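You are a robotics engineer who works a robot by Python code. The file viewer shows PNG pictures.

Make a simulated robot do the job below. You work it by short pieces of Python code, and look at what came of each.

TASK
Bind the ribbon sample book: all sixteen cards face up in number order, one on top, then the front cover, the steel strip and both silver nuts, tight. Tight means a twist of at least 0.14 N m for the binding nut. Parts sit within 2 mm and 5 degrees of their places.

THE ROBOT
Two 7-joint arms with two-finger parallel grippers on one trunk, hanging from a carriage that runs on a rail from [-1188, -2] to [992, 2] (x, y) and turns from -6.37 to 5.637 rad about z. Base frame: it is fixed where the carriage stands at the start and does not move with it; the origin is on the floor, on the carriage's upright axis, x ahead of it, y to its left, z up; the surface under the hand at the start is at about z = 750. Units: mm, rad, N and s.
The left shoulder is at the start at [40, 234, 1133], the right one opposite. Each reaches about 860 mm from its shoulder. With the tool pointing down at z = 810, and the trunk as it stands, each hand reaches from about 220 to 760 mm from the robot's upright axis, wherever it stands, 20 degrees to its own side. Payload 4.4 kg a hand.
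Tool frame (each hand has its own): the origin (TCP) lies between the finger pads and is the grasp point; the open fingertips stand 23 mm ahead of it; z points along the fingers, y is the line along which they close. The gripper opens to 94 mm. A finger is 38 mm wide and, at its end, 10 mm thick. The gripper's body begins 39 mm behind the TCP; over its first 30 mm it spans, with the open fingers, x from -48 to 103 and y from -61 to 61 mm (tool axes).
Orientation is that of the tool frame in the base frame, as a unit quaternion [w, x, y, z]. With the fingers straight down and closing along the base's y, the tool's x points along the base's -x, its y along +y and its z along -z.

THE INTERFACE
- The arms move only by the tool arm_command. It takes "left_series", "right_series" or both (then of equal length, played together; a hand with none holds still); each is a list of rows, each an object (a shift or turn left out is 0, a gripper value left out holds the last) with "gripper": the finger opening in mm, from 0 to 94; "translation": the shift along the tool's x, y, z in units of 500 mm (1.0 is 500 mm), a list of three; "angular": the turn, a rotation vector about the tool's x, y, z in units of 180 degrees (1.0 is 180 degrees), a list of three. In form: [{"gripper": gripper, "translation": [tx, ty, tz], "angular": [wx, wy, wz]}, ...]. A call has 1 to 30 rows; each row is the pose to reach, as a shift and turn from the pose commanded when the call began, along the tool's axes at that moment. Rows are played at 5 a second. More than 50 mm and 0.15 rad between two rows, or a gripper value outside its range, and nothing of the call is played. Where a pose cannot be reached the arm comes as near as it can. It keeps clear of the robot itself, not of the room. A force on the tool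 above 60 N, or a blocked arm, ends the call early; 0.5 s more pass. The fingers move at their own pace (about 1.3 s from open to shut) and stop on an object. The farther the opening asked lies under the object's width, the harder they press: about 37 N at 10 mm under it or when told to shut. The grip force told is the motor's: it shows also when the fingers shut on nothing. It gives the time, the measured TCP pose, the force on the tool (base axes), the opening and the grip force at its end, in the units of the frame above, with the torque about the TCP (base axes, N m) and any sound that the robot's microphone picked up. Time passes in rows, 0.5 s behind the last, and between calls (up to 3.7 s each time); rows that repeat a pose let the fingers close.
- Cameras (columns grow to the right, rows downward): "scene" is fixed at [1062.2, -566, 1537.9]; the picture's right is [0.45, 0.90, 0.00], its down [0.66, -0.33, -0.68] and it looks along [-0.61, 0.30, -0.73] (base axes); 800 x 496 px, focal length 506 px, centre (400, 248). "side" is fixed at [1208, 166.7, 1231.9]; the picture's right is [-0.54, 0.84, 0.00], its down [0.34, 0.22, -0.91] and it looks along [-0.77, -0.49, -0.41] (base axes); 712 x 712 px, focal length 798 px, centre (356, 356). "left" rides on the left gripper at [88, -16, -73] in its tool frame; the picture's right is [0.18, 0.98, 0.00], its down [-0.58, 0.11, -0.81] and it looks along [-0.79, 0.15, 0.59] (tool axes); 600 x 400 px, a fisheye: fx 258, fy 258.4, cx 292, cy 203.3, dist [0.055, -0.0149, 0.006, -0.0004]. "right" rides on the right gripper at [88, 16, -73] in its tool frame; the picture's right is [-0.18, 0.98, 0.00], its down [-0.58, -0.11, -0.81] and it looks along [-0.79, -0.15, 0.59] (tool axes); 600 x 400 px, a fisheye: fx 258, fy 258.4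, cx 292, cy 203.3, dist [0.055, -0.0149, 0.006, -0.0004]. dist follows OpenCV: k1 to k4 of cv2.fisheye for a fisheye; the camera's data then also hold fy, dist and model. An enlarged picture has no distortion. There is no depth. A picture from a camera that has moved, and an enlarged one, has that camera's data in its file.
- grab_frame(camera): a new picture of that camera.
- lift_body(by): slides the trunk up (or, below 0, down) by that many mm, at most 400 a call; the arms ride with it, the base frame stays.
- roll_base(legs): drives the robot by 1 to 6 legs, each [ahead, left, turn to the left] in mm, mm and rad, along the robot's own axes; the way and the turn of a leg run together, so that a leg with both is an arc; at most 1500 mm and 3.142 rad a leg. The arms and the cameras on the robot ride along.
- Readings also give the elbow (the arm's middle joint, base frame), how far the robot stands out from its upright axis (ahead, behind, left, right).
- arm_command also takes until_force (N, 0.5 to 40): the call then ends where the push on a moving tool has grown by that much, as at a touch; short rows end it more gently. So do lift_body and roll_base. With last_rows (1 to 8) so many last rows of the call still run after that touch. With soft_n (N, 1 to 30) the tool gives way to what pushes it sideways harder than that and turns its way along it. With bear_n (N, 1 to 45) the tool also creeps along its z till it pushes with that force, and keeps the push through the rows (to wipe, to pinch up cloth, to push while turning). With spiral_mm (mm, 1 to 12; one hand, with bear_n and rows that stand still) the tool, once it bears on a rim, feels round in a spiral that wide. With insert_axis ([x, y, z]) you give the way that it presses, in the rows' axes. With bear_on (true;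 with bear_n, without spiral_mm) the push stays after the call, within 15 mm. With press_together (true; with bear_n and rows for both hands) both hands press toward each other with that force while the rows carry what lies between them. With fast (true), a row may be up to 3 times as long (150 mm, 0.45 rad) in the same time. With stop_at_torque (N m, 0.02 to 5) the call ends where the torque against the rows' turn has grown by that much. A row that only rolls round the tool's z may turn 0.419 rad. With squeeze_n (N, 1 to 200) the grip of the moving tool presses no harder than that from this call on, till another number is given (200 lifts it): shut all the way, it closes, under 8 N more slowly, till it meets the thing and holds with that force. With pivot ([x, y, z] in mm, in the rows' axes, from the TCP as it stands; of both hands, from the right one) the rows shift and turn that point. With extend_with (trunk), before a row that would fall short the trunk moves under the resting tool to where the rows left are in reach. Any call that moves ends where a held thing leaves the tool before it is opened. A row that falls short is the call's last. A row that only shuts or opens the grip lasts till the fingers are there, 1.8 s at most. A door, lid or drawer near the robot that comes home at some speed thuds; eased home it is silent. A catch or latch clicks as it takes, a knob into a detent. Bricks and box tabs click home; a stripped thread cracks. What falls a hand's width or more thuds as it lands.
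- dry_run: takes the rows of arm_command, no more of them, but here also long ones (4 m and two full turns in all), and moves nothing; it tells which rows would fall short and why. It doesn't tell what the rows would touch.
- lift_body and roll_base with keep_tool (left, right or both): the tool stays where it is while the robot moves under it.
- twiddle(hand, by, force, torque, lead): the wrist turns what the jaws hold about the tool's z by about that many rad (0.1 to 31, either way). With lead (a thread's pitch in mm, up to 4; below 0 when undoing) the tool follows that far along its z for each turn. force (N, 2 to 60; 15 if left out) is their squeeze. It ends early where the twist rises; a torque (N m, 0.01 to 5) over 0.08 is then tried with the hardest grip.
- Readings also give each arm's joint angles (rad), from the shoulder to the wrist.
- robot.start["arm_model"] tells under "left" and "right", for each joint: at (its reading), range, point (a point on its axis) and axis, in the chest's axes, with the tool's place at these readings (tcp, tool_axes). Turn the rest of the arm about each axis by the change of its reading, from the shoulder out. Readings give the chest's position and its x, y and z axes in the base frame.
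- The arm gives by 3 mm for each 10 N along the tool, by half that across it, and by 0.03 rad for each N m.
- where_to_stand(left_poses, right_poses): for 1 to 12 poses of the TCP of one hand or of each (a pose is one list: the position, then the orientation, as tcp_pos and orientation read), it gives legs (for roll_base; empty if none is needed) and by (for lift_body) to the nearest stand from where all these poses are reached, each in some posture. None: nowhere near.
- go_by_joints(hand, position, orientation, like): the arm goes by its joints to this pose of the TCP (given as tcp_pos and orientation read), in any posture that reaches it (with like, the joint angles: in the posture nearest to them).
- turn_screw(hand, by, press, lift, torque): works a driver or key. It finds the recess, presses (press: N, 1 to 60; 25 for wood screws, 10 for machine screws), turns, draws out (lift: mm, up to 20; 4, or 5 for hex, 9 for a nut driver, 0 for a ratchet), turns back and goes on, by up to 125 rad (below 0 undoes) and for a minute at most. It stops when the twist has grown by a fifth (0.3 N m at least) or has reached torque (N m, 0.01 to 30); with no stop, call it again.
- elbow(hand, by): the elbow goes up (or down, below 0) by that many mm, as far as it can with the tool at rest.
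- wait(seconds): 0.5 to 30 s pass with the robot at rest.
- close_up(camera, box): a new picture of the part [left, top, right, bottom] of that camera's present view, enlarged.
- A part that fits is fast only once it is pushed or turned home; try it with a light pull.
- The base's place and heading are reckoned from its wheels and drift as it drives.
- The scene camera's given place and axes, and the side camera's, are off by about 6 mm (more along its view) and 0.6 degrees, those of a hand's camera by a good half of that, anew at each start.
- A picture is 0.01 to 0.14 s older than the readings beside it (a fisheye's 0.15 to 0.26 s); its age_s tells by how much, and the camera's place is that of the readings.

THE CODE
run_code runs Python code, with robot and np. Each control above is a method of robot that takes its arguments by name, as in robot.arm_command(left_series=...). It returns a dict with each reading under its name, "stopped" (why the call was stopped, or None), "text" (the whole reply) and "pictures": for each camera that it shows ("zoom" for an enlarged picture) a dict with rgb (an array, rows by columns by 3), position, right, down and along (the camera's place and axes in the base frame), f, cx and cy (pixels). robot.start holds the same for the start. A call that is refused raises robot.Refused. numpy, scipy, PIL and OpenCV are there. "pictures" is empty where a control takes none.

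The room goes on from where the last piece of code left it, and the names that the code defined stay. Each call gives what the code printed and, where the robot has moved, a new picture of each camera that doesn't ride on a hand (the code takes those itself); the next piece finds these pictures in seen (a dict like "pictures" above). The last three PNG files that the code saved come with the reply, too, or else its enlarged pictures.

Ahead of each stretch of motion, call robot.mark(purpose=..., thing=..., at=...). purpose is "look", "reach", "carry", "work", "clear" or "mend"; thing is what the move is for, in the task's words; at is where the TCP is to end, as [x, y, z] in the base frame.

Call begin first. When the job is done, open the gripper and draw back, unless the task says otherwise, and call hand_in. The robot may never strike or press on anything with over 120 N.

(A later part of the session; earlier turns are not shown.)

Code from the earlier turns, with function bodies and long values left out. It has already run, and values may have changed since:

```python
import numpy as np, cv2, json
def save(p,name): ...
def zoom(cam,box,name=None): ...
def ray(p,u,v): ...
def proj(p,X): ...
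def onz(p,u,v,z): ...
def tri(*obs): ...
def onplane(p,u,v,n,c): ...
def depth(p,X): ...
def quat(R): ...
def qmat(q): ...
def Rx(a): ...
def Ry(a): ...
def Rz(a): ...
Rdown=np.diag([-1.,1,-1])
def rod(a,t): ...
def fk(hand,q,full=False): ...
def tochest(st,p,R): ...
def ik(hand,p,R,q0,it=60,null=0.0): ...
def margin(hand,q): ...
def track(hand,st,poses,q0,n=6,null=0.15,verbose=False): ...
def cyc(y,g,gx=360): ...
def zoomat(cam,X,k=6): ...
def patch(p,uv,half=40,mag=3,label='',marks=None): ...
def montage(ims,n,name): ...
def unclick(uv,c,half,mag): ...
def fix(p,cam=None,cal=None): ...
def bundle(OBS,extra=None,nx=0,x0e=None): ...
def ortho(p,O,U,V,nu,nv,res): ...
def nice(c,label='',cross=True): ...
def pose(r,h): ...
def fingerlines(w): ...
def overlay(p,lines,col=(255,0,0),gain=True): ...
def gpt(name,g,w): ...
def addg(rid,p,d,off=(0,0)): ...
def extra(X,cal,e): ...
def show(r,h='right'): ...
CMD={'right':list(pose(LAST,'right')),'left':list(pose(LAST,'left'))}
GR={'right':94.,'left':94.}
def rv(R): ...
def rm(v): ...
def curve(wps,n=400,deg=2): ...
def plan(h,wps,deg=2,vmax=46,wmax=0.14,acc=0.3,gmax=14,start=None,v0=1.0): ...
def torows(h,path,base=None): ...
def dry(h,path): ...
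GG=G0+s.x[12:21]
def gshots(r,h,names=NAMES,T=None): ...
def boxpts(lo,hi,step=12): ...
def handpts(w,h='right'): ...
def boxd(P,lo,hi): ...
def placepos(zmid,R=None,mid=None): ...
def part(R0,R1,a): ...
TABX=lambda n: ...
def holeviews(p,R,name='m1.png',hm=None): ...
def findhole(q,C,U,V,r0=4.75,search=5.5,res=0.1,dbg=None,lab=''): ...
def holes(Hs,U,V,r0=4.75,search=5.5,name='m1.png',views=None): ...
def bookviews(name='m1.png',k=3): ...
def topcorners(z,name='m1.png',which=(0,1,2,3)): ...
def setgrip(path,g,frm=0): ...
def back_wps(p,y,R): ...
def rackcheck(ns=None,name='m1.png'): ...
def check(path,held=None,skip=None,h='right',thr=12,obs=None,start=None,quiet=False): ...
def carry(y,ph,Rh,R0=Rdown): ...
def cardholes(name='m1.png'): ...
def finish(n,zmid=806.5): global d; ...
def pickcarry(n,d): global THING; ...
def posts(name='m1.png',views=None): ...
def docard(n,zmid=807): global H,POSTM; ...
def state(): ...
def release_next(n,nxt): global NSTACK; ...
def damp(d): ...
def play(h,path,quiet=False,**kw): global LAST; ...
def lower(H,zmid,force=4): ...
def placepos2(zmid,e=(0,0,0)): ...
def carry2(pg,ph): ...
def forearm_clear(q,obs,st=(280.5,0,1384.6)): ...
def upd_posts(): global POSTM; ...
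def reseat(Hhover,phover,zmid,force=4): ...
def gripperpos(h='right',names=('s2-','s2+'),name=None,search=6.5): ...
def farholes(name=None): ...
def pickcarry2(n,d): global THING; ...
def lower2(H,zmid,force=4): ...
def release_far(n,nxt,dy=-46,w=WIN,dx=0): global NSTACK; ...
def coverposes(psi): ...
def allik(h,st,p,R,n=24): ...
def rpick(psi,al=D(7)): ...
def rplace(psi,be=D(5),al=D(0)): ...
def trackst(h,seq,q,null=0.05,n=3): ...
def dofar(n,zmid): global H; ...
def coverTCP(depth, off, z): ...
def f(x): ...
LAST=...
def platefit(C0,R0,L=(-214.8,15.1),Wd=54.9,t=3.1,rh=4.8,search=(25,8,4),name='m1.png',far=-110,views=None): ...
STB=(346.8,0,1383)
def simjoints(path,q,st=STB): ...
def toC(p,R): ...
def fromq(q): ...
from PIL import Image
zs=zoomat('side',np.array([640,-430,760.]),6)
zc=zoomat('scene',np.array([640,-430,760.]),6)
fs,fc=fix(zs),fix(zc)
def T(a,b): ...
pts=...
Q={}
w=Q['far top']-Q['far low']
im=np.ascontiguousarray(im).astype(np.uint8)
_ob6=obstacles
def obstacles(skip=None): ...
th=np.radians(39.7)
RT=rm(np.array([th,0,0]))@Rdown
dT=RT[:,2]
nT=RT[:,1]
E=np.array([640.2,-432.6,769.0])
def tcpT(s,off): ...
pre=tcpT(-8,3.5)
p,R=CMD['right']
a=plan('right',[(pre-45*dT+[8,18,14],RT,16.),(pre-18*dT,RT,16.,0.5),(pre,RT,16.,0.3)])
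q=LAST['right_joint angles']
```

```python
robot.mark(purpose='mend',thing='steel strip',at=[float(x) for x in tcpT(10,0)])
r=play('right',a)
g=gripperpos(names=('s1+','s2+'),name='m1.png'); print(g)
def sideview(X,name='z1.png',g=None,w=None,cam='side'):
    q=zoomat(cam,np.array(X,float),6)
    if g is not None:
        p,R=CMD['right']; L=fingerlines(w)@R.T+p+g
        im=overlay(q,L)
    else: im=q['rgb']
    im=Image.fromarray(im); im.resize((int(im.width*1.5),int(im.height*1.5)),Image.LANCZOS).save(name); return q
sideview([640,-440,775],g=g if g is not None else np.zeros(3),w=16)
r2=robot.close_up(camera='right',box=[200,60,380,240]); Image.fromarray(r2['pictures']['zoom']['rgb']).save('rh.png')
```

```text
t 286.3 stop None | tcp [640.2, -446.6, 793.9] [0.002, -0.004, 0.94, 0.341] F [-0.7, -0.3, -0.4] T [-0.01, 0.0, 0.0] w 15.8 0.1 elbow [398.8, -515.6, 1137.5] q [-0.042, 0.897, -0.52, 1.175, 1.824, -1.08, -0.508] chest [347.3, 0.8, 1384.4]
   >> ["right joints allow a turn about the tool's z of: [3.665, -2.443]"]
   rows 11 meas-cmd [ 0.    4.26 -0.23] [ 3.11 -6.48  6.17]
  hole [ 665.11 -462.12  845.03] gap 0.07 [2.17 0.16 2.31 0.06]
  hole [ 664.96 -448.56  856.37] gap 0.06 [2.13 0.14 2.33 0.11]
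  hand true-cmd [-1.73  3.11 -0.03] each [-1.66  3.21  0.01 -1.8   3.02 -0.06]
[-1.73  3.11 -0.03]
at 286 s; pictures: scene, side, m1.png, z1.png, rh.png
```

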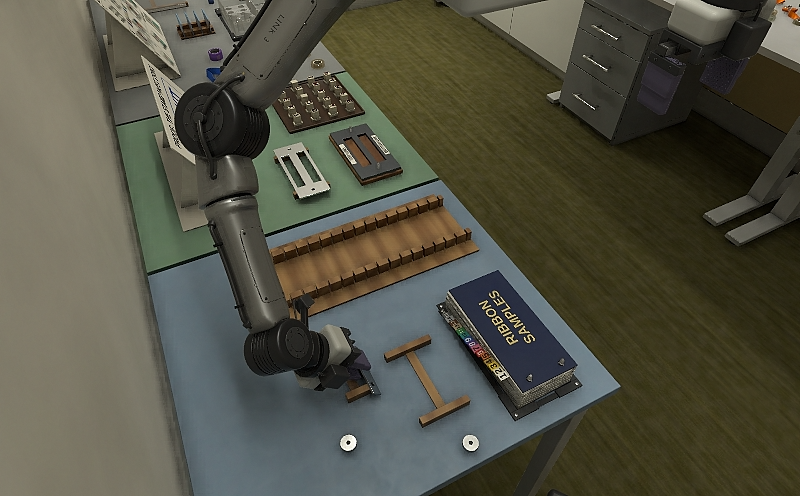

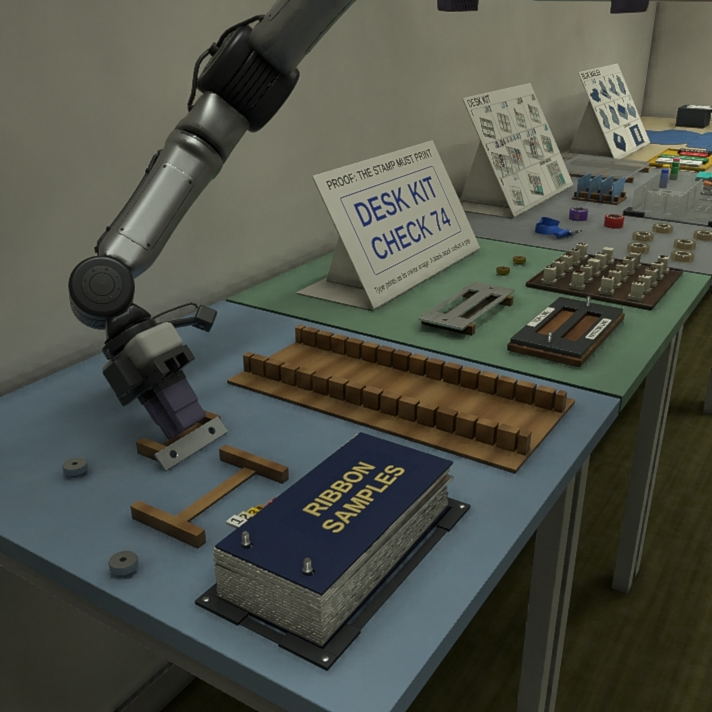

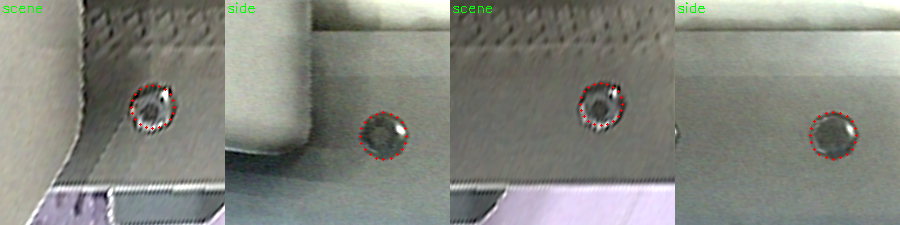

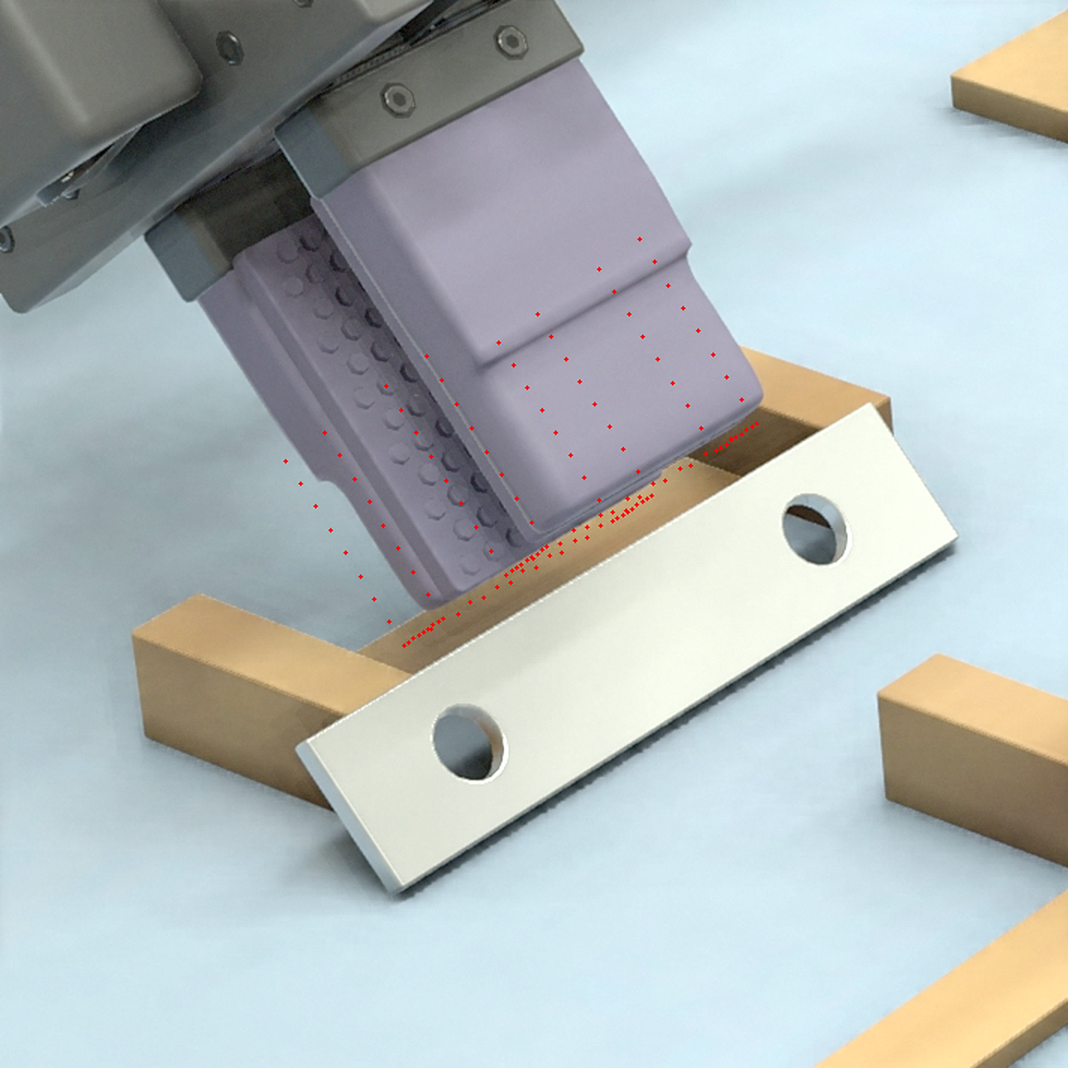

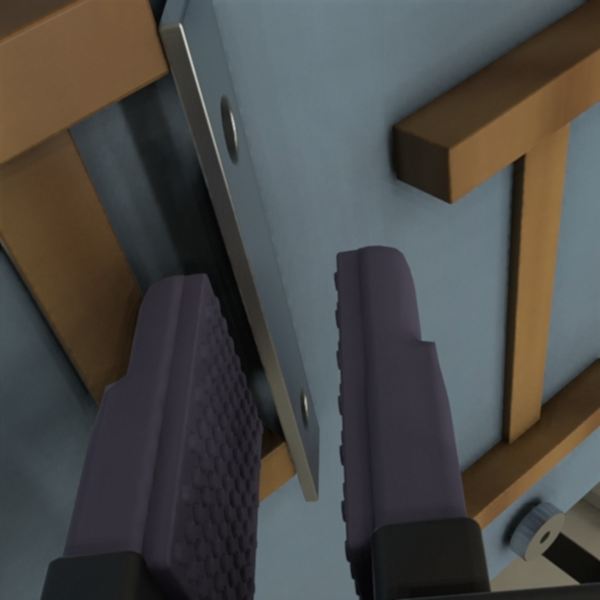

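```python
cor=np.array([1.0,-2.5,0.0])
path=[(tcpT(-6,3.5)+cor,RT,16.),(tcpT(-2,3.5)+cor,RT,16.),(tcpT(3,3.5)+cor,RT,16.),(tcpT(7,3.5)+cor,RT,16.)]
r=play('right',path,until_force=4)
g=gripperpos(names=('s1+','s2+'),name=None); print(g)
t=CMD['right'][0]+g-(E-1.5*nT); print('s',t@dT+23,'off',t@nT)
sideview([640,-440,775],g=g if g is not None else np.zeros(3),w=16)
r2=robot.close_up(camera='right',box=[200,60,380,240]); Image.fromarray(r2['pictures']['zoom']['rgb']).save('rh.png')
```

```text
t 287.6 stop None | tcp [640.7, -442.3, 784.0] [0.001, -0.003, 0.94, 0.341] F [-0.4, 0.4, 0.4] T [0.01, -0.02, 0.02] w 15.8 0.1 elbow [403.3, -510.9, 1129.2] q [-0.026, 0.867, -0.529, 1.14, 1.81, -1.079, -0.52] chest [347.3, 0.7, 1384.5]
   >> ["right joints allow a turn about the tool's z of: [3.665, -2.443]"]
   rows 4 meas-cmd [-0.5   1.48  1.41] [ 3.11 -3.92  4.96]
  hole [ 666.73 -456.22  834.29] gap 0.06 [2.16 0.19 2.31 0.07]
  hole [ 666.59 -442.54  845.66] gap 0.32 [2.25 0.1  2.33 0.07]
  hand true-cmd [-1.11  1.99  0.79] each [-1.03  2.02  0.81 -1.18  1.96  0.77]
[-1.11  1.99  0.79]
s 6.069356128512748 off 3.611607310017333
at 288 s; pictures: scene, side, z1.png, rh.png
```

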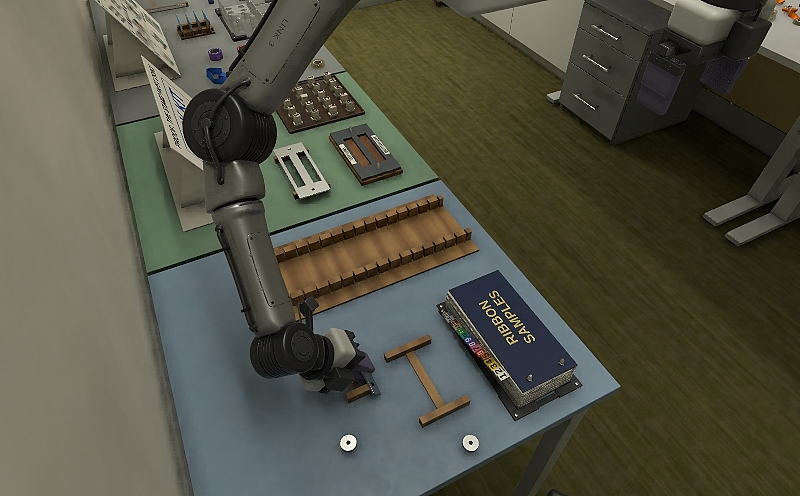

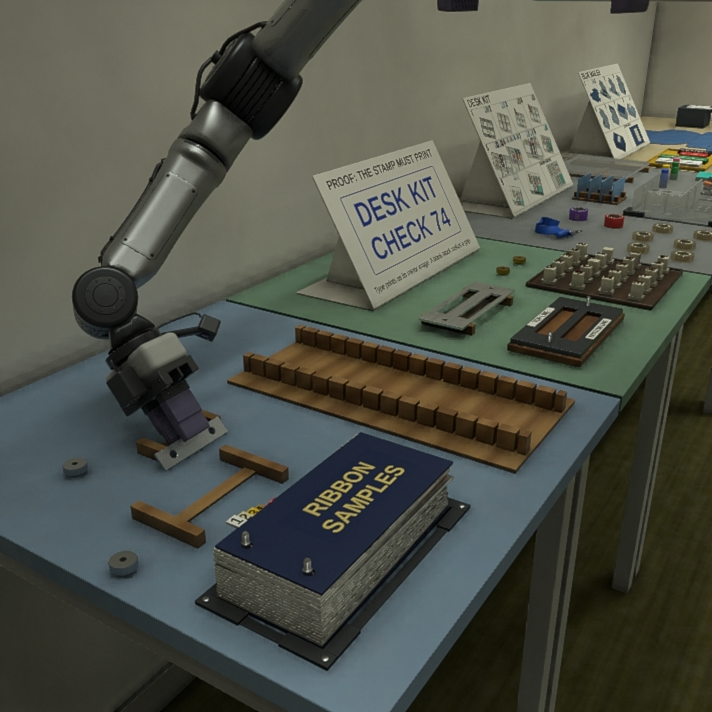

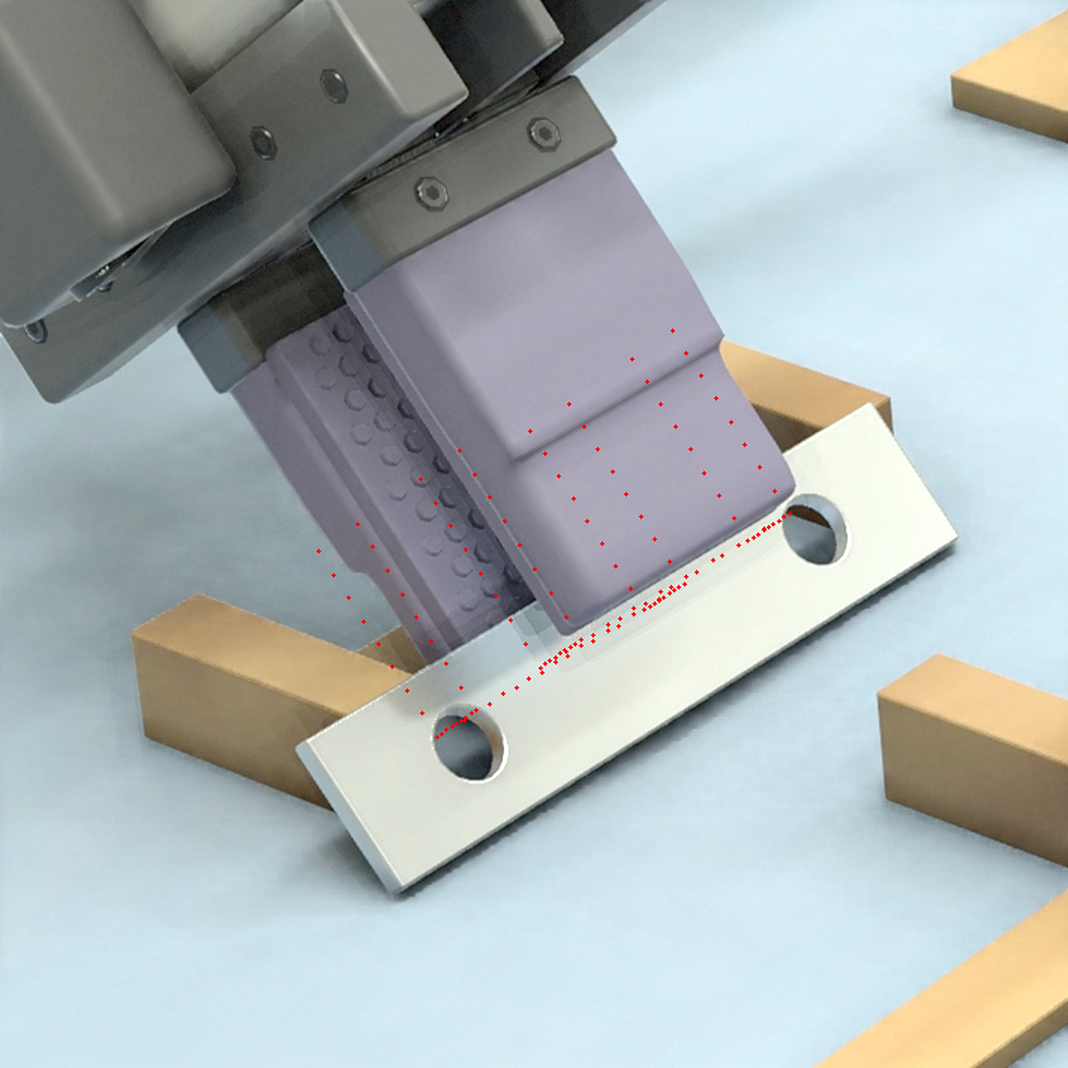

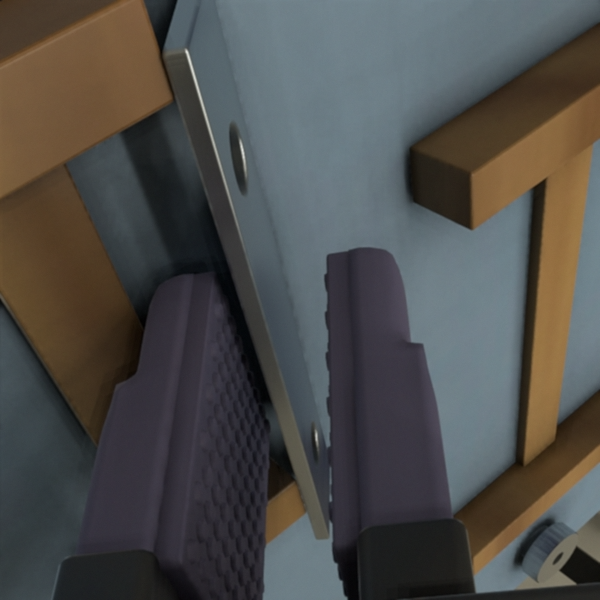

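```python
p,R=CMD['right']
p1=p+4.5*dT; p2=p1-3.0*nT
r=play('right',[(p,R,12.),(p1,R,12.),(p1,R,12.),(p1-1.5*nT,R,6.),(p2,R,0.),(p2,R,0.),(p2,R,0.),(p2,R,0.)],squeeze_n=20)
g=gripperpos(names=('s1+','s2+'),name=None); print(g)
t=CMD['right'][0]+g-(E-1.5*nT); print('s',t@dT+23,'off',t@nT)
sideview([640,-440,775])
r2=robot.close_up(camera='right',box=[200,60,380,240]); Image.fromarray(r2['pictures']['zoom']['rgb']).save('rh.png')
```

```text
t 289.6 stop None | tcp [641.5, -440.6, 779.4] [0.0, -0.004, 0.94, 0.341] F [-0.3, 0.4, 3.6] T [0.07, -0.07, 0.05] w 2.5 19.1 elbow [404.4, -505.8, 1127.9] q [-0.017, 0.857, -0.532, 1.122, 1.805, -1.082, -0.527] chest [347.3, 0.7, 1384.5]
   >> ["right joints allow a turn about the tool's z of: [3.665, -2.443]"]
   rows 8 meas-cmd [0.3  2.62 2.19] [ 3.11 -2.72  7.53]
  hole [ 667.17 -455.79  830.76] gap 0.11 [2.03 0.23 2.32 0.07]
  hole [ 666.74 -442.11  841.82] gap 0.03 [2.2  0.14 2.04 0.1 ]
  hand true-cmd [-0.81  1.86  2.48] each [-0.6   1.89  2.66 -1.03  1.82  2.31]
[-0.81  1.86  2.48]
s 9.178835314312083 off 1.5914672312544769
at 290 s; pictures: scene, side, z1.png, rh.png
```

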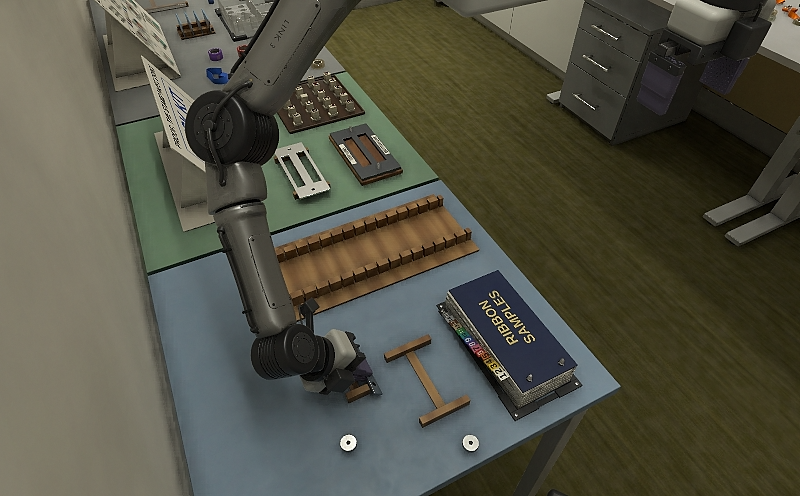

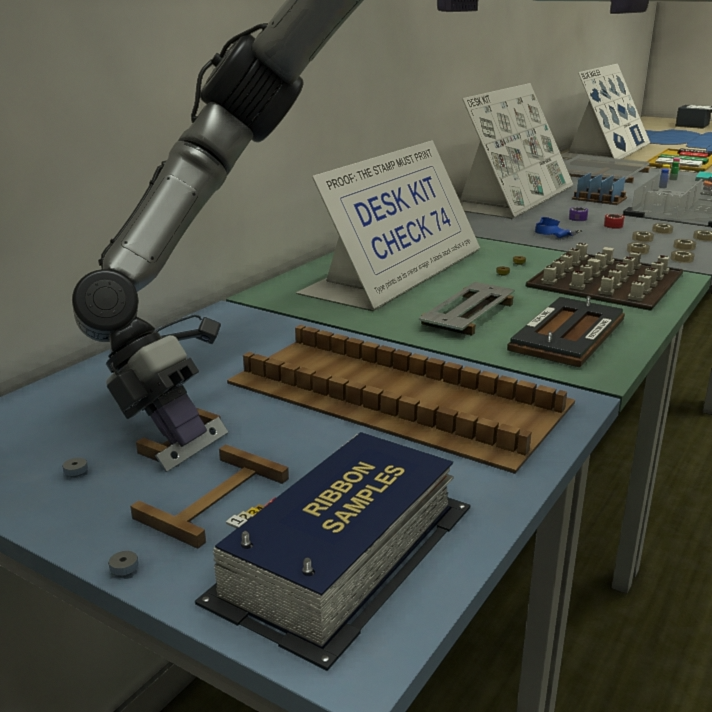

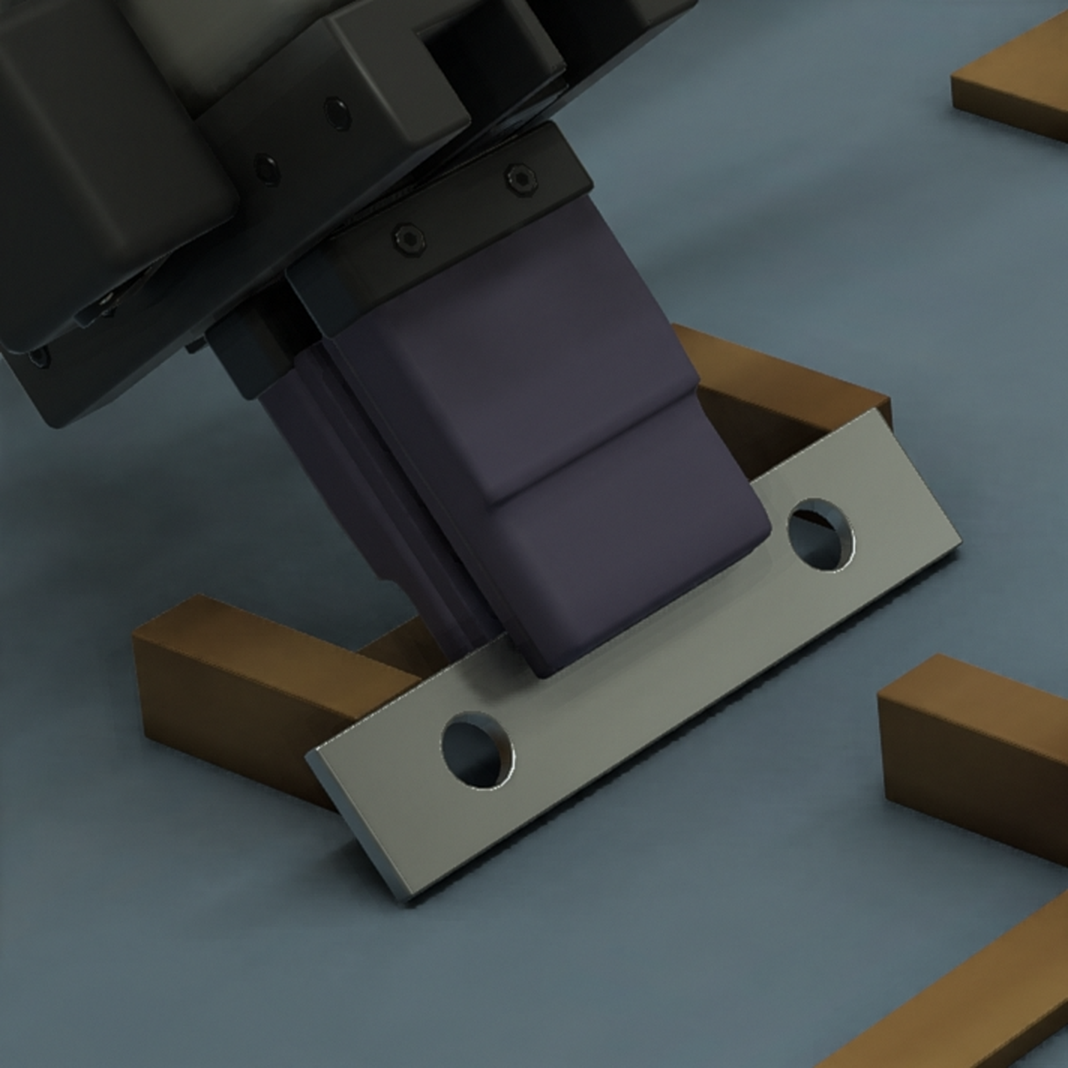

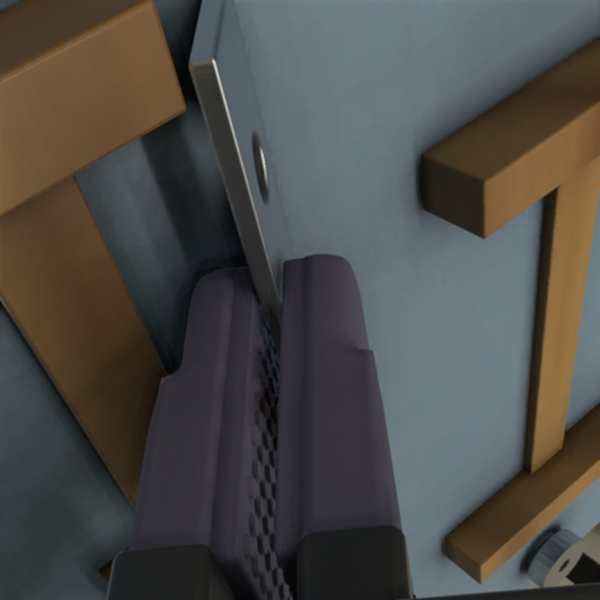

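```python
p,R=CMD['right']; P0=p.copy()
e=P0+[-8,-24,21.5]
a=plan('right',[(p+[0,0,16],R,None,0.25),(p+[-5,-14,25],R,None,0.25),(e,R,None,0.15)])
print([np.round(x[0]-P0,1).tolist() for x in a])
robot.mark(purpose='mend',thing='steel strip',at=[float(x) for x in P0+[-8,-24,17]])
r=play('right',a)
if not r['stopped'] and r['right_gripper_width']>1.5:
    r=play('right',[(e+[0,0,-k],R,0.) for k in(1.5,3,4.5,6,7.5)],until_force=2)
g=gripperpos(names=('s1+','s2+'),name=None); print(g, CMD['right'][0]-P0)
zs=sideview([635,-450,775]); zc=sideview([635,-450,775],'z2.png',cam='scene')
r2=robot.close_up(camera='right',box=[200,60,380,240]); Image.fromarray(r2['pictures']['zoom']['rgb']).save('rh.png')
```

```text
[[-0.1, -0.3, 5.7], [-1.5, -4.1, 17.7], [-4.1, -11.6, 22.5], [-6.6, -19.3, 22.7], [-8.0, -24.0, 21.5]]
t 291.0 stop None | tcp [633.6, -463.0, 800.9] [-0.001, -0.003, 0.941, 0.339] F [-0.7, -0.4, 0.8] T [0.02, -0.03, 0.01] w 2.5 19.2 elbow [394.3, -525.3, 1148.5] q [-0.061, 0.92, -0.496, 1.166, 1.84, -1.103, -0.529] chest [347.4, 0.8, 1384.5]
   >> ["right joints allow a turn about the tool's z of: [3.665, -2.443]"]
   rows 5 meas-cmd [0.4  4.22 2.19] [-1.33 -0.16  6.32]
t 292.4 stop stopped in row 5 (right hand): the force on the tool changed by as much as was asked; the commanded pose now lies on the row's line, as far along as the tool got | tcp [632.6, -464.3, 794.3] [0.0, -0.004, 0.941, 0.339] F [-0.3, 0.6, 1.0] T [0.04, -0.07, 0.01] w 2.5 19.3 elbow [396.7, -517.8, 1138.6] q [-0.052, 0.908, -0.497, 1.143, 1.836, -1.108, -0.545] chest [347.4, 0.8, 1384.4]
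   >> ["right joints allow a turn about the tool's z of: [3.665, -2.443]", "stopped in row 5 (right hand): the force on the tool changed by as much as was asked; the commanded pose now lies on the row's line, as far along as the tool got"]
  hole [ 659.48 -479.47  846.89] gap 0.04 [2.2  0.11 2.3  0.07]
  hole [ 659.37 -465.84  858.19] gap 0.04 [2.2  0.12 2.33 0.08]
  hand true-cmd [-0.34  2.15  1.64] each [-0.28  2.21  1.7  -0.4   2.09  1.58]
[-0.34  2.15  1.64] [ -8.   -24.    17.09]
at 292 s; pictures: scene, side, z1.png, z2.png, rh.png
```

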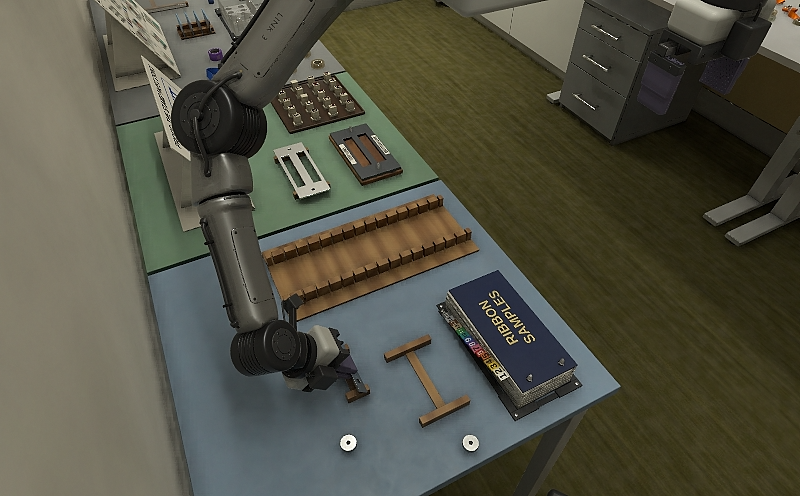

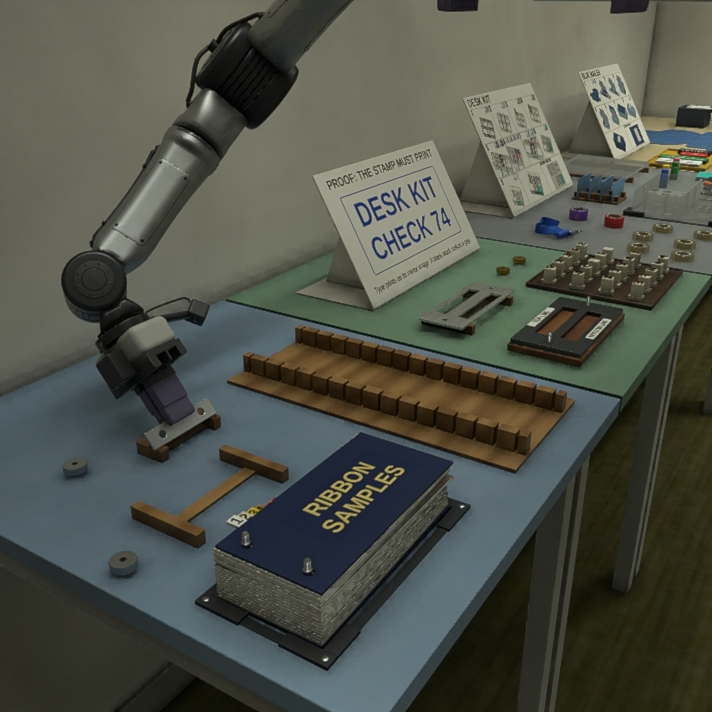

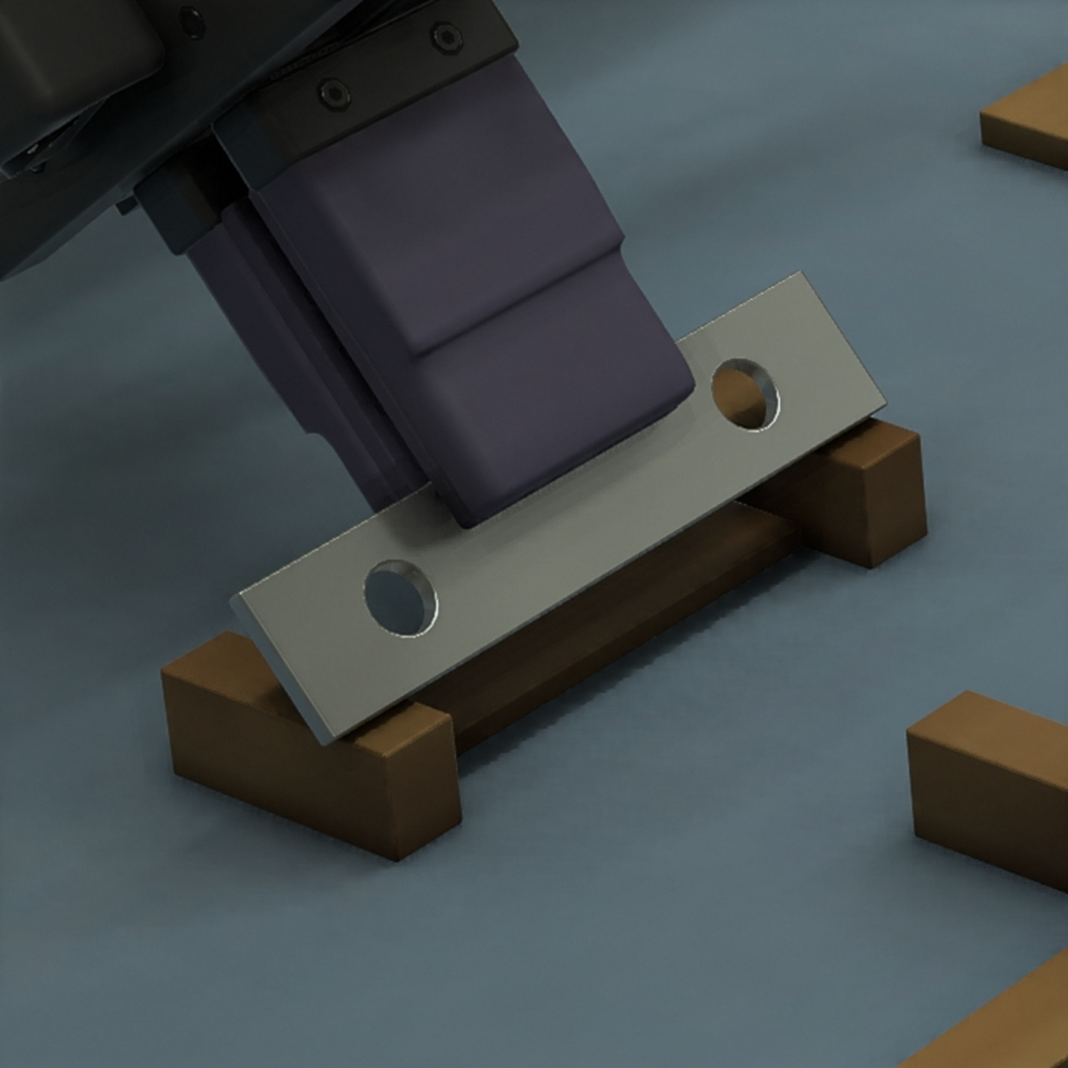

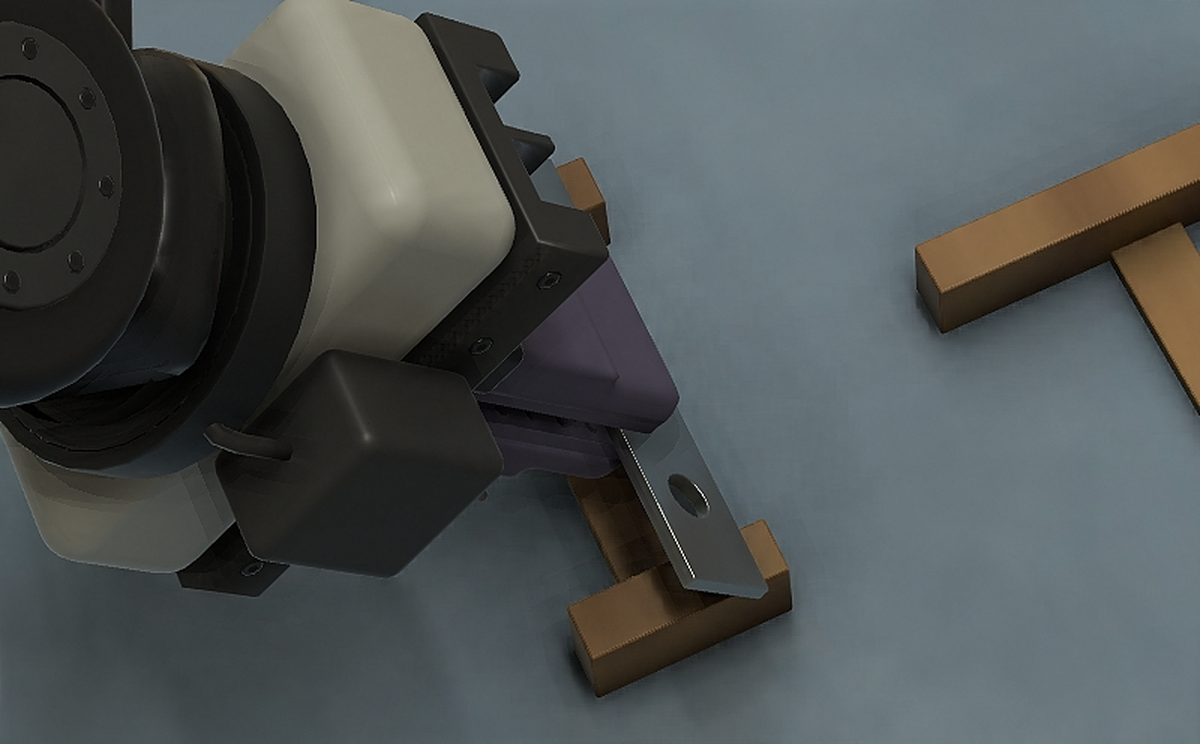

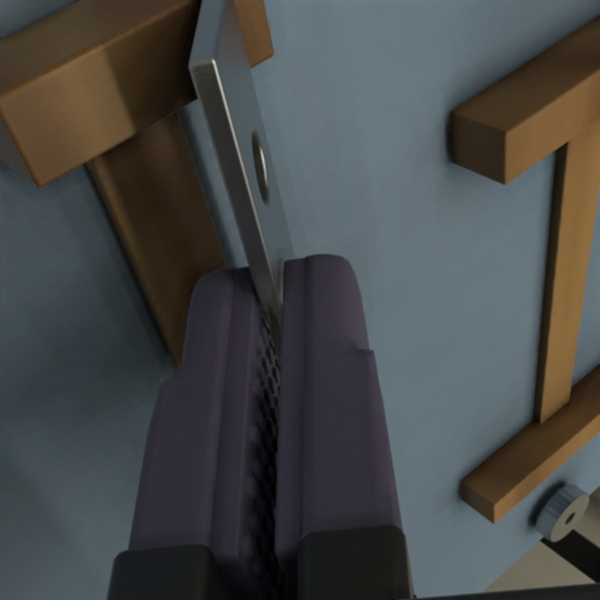

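```python
p,R=CMD['right']; err=np.array([-0.3,1.5,1.2])
def frm(y,z,deg,w):
    R_=rm(np.array([np.radians(deg),0,0]))@Rdown
    return np.array([632.3,y,z])-23*R_[:,2]+w/2*R_[:,1]-err,R_
W=[(*frm(-468.5,765.5,32,36),36.,0.6),(*frm(-471.5,762,14,36),36.,0.7),(*frm(-472.5,759,0,36),36.,0.5)]
a=plan('right',W,start=(p,R,36.))
check(a,start=(p,R,36.)); print(dry('right',a))
for x in a: print(np.round(x[0],1),np.round(x[0]+23*x[1][:,2]-18*x[1][:,1]+err,1))
r=play('right',[(p,R,36.)])
sideview([635,-450,775],'z0.png')
```

```text
rows 10 reach 551..620 {('fing', 'table'): (6.8, 9), ('fing', 'bar'): (9.5, 9)}
every row is in reach
[ 633.1 -467.1  794.1] [ 632.8 -465.5  766.1]
[ 632.9 -466.8  793.5] [ 632.6 -466.9  765.6]
[ 632.7 -465.8  792.3] [ 632.4 -468.7  764.6]
[ 632.6 -464.5  790.9] [ 632.3 -469.8  763.7]
[ 632.6 -462.8  789.1] [ 632.3 -470.7  762.7]
[ 632.6 -461.1  787.2] [ 632.3 -471.4  761.6]
[ 632.6 -459.4  785.1] [ 632.3 -471.9  760.7]
[ 632.6 -457.8  783.1] [ 632.3 -472.2  759.8]
[ 632.6 -456.5  781.4] [ 632.3 -472.4  759.2]
[ 632.6 -456.   780.8] [ 632.3 -472.5  759. ]
t 293.8 stop None | tcp [632.9, -466.0, 794.8] [0.0, -0.004, 0.941, 0.339] F [0.3, -0.7, -0.3] T [-0.01, 0.03, -0.01] w 35.7 0.1 elbow [396.7, -517.8, 1138.6] q [-0.054, 0.908, -0.496, 1.14, 1.838, -1.108, -0.548] chest [347.3, 0.7, 1384.4]
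   >> ["right joints allow a turn about the tool's z of: [3.665, -2.443]"]
   rows 1 meas-cmd [-0.3   1.22  0.5 ] [-1.33 -2.72  7.52]
at 294 s; pictures: scene, side, z0.png
```

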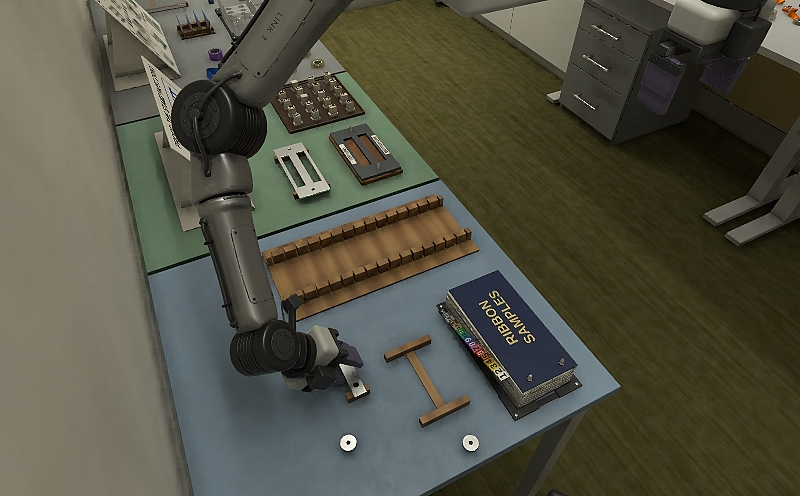

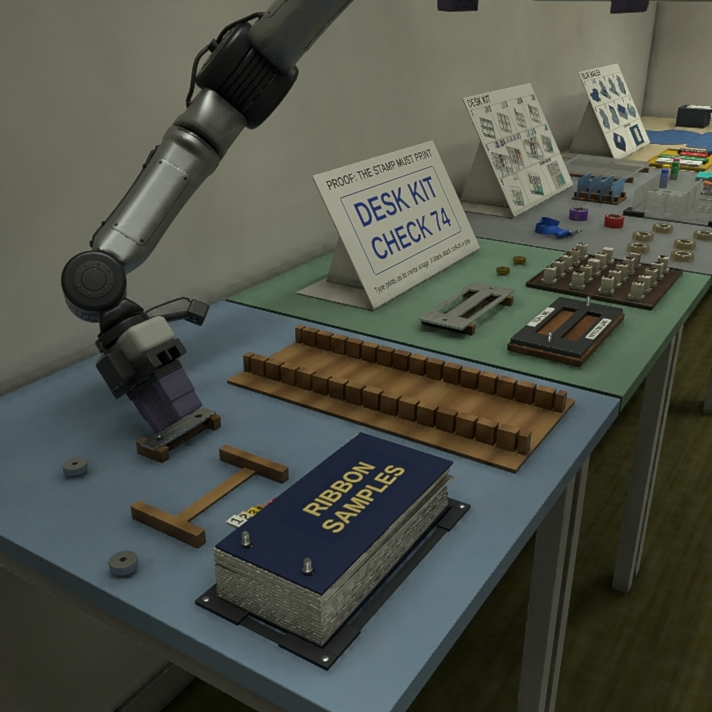

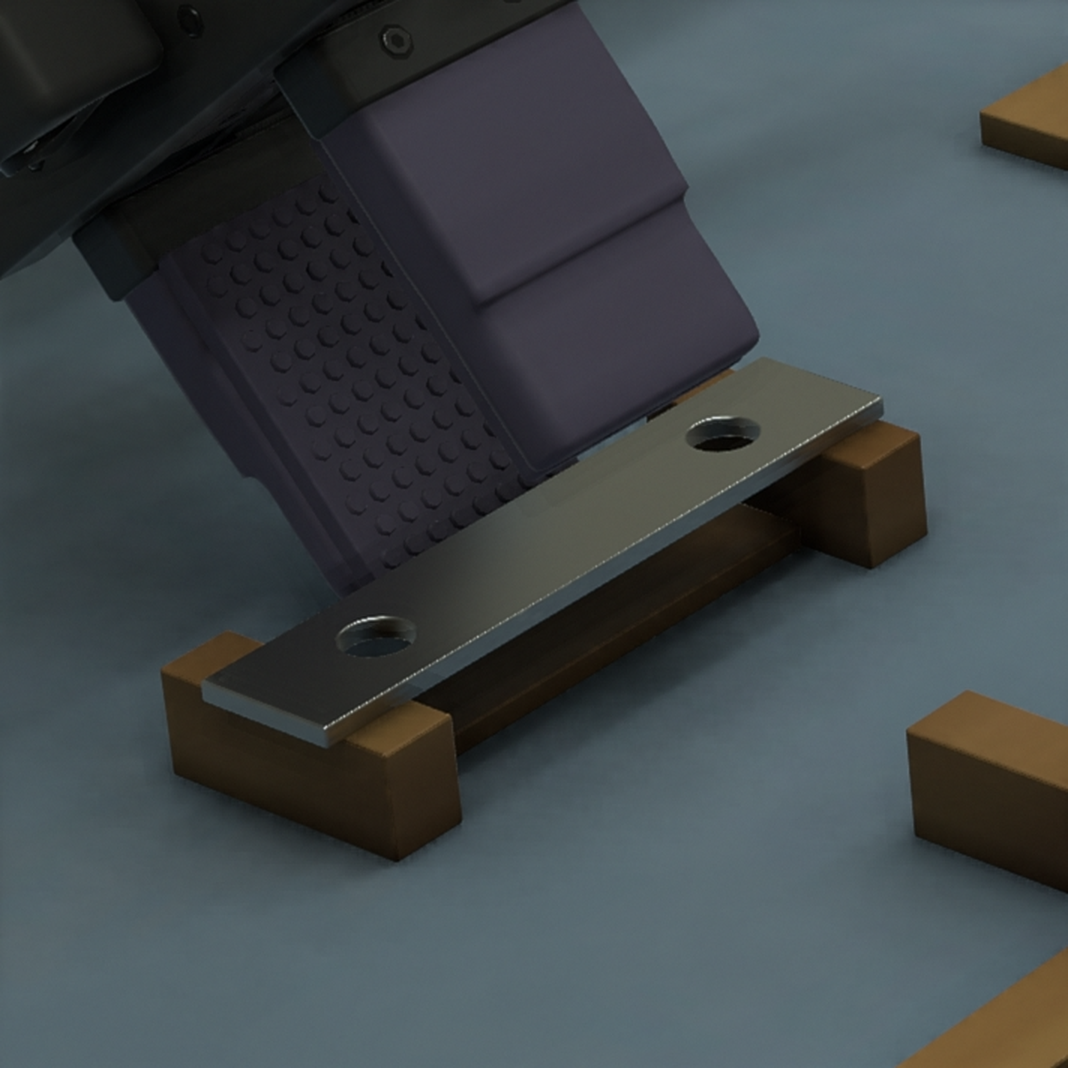

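```python
robot.mark(purpose='mend',thing='steel strip',at=[float(x) for x in a[-1][0]])
r=play('right',a)
g=gripperpos(names=('s1+','s2+'),name=None); print(g)
zs=sideview([635,-450,775]); zc=sideview([635,-450,775],'z2.png',cam='scene')
H=holes([np.array([664.3,-454.6,769.2])],[0,1,0],[1,0,0],r0=4.75,search=4,name=None)
print('true tcp',CMD['right'][0]+g)
r2=robot.close_up(camera='right',box=[180,40,380,240]); Image.fromarray(r2['pictures']['zoom']['rgb']).save('rh.png')
```

```text
t 296.1 stop None | tcp [632.6, -452.4, 782.1] [0.002, -0.004, 1.0, 0.0] F [-0.3, 0.6, 0.1] T [0.02, 0.01, -0.01] w 35.7 0.0 elbow [396.7, -533.3, 1154.7] q [-0.044, 0.972, -0.712, 1.525, 0.834, -0.927, 0.412] chest [347.4, 0.9, 1384.4]
   >> ["right joints allow a turn about the tool's z of: [4.014, -4.363]"]
   rows 10 meas-cmd [0.  3.6 1.3] [-0. -4.  8.]
  hole [ 662.16 -429.48  831.12] gap 3.62 [2.21 0.26 2.24 0.07]
  hole [ 657.98 -413.83  830.19] gap 0.13 [2.21 0.13 2.22 0.14]
  hand true-cmd [0.91 4.03 1.46] each [ 2.99  5.14  1.92 -1.18  2.92  0.99]
None
  hole [ 665.77 -452.83  769.33] gap 1.51 [4.84 0.09 5.13 0.06]
Traceback (most recent call last):
  File "code95", line 6, in <module>
    print('true tcp',CMD['right'][0]+g)
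                     ~~~~~~~~~~~~~~~^~
TypeError: unsupported operand type(s) for +: 'float' and 'NoneType'
at 296 s; pictures: scene, side, z1.png, z2.png
```

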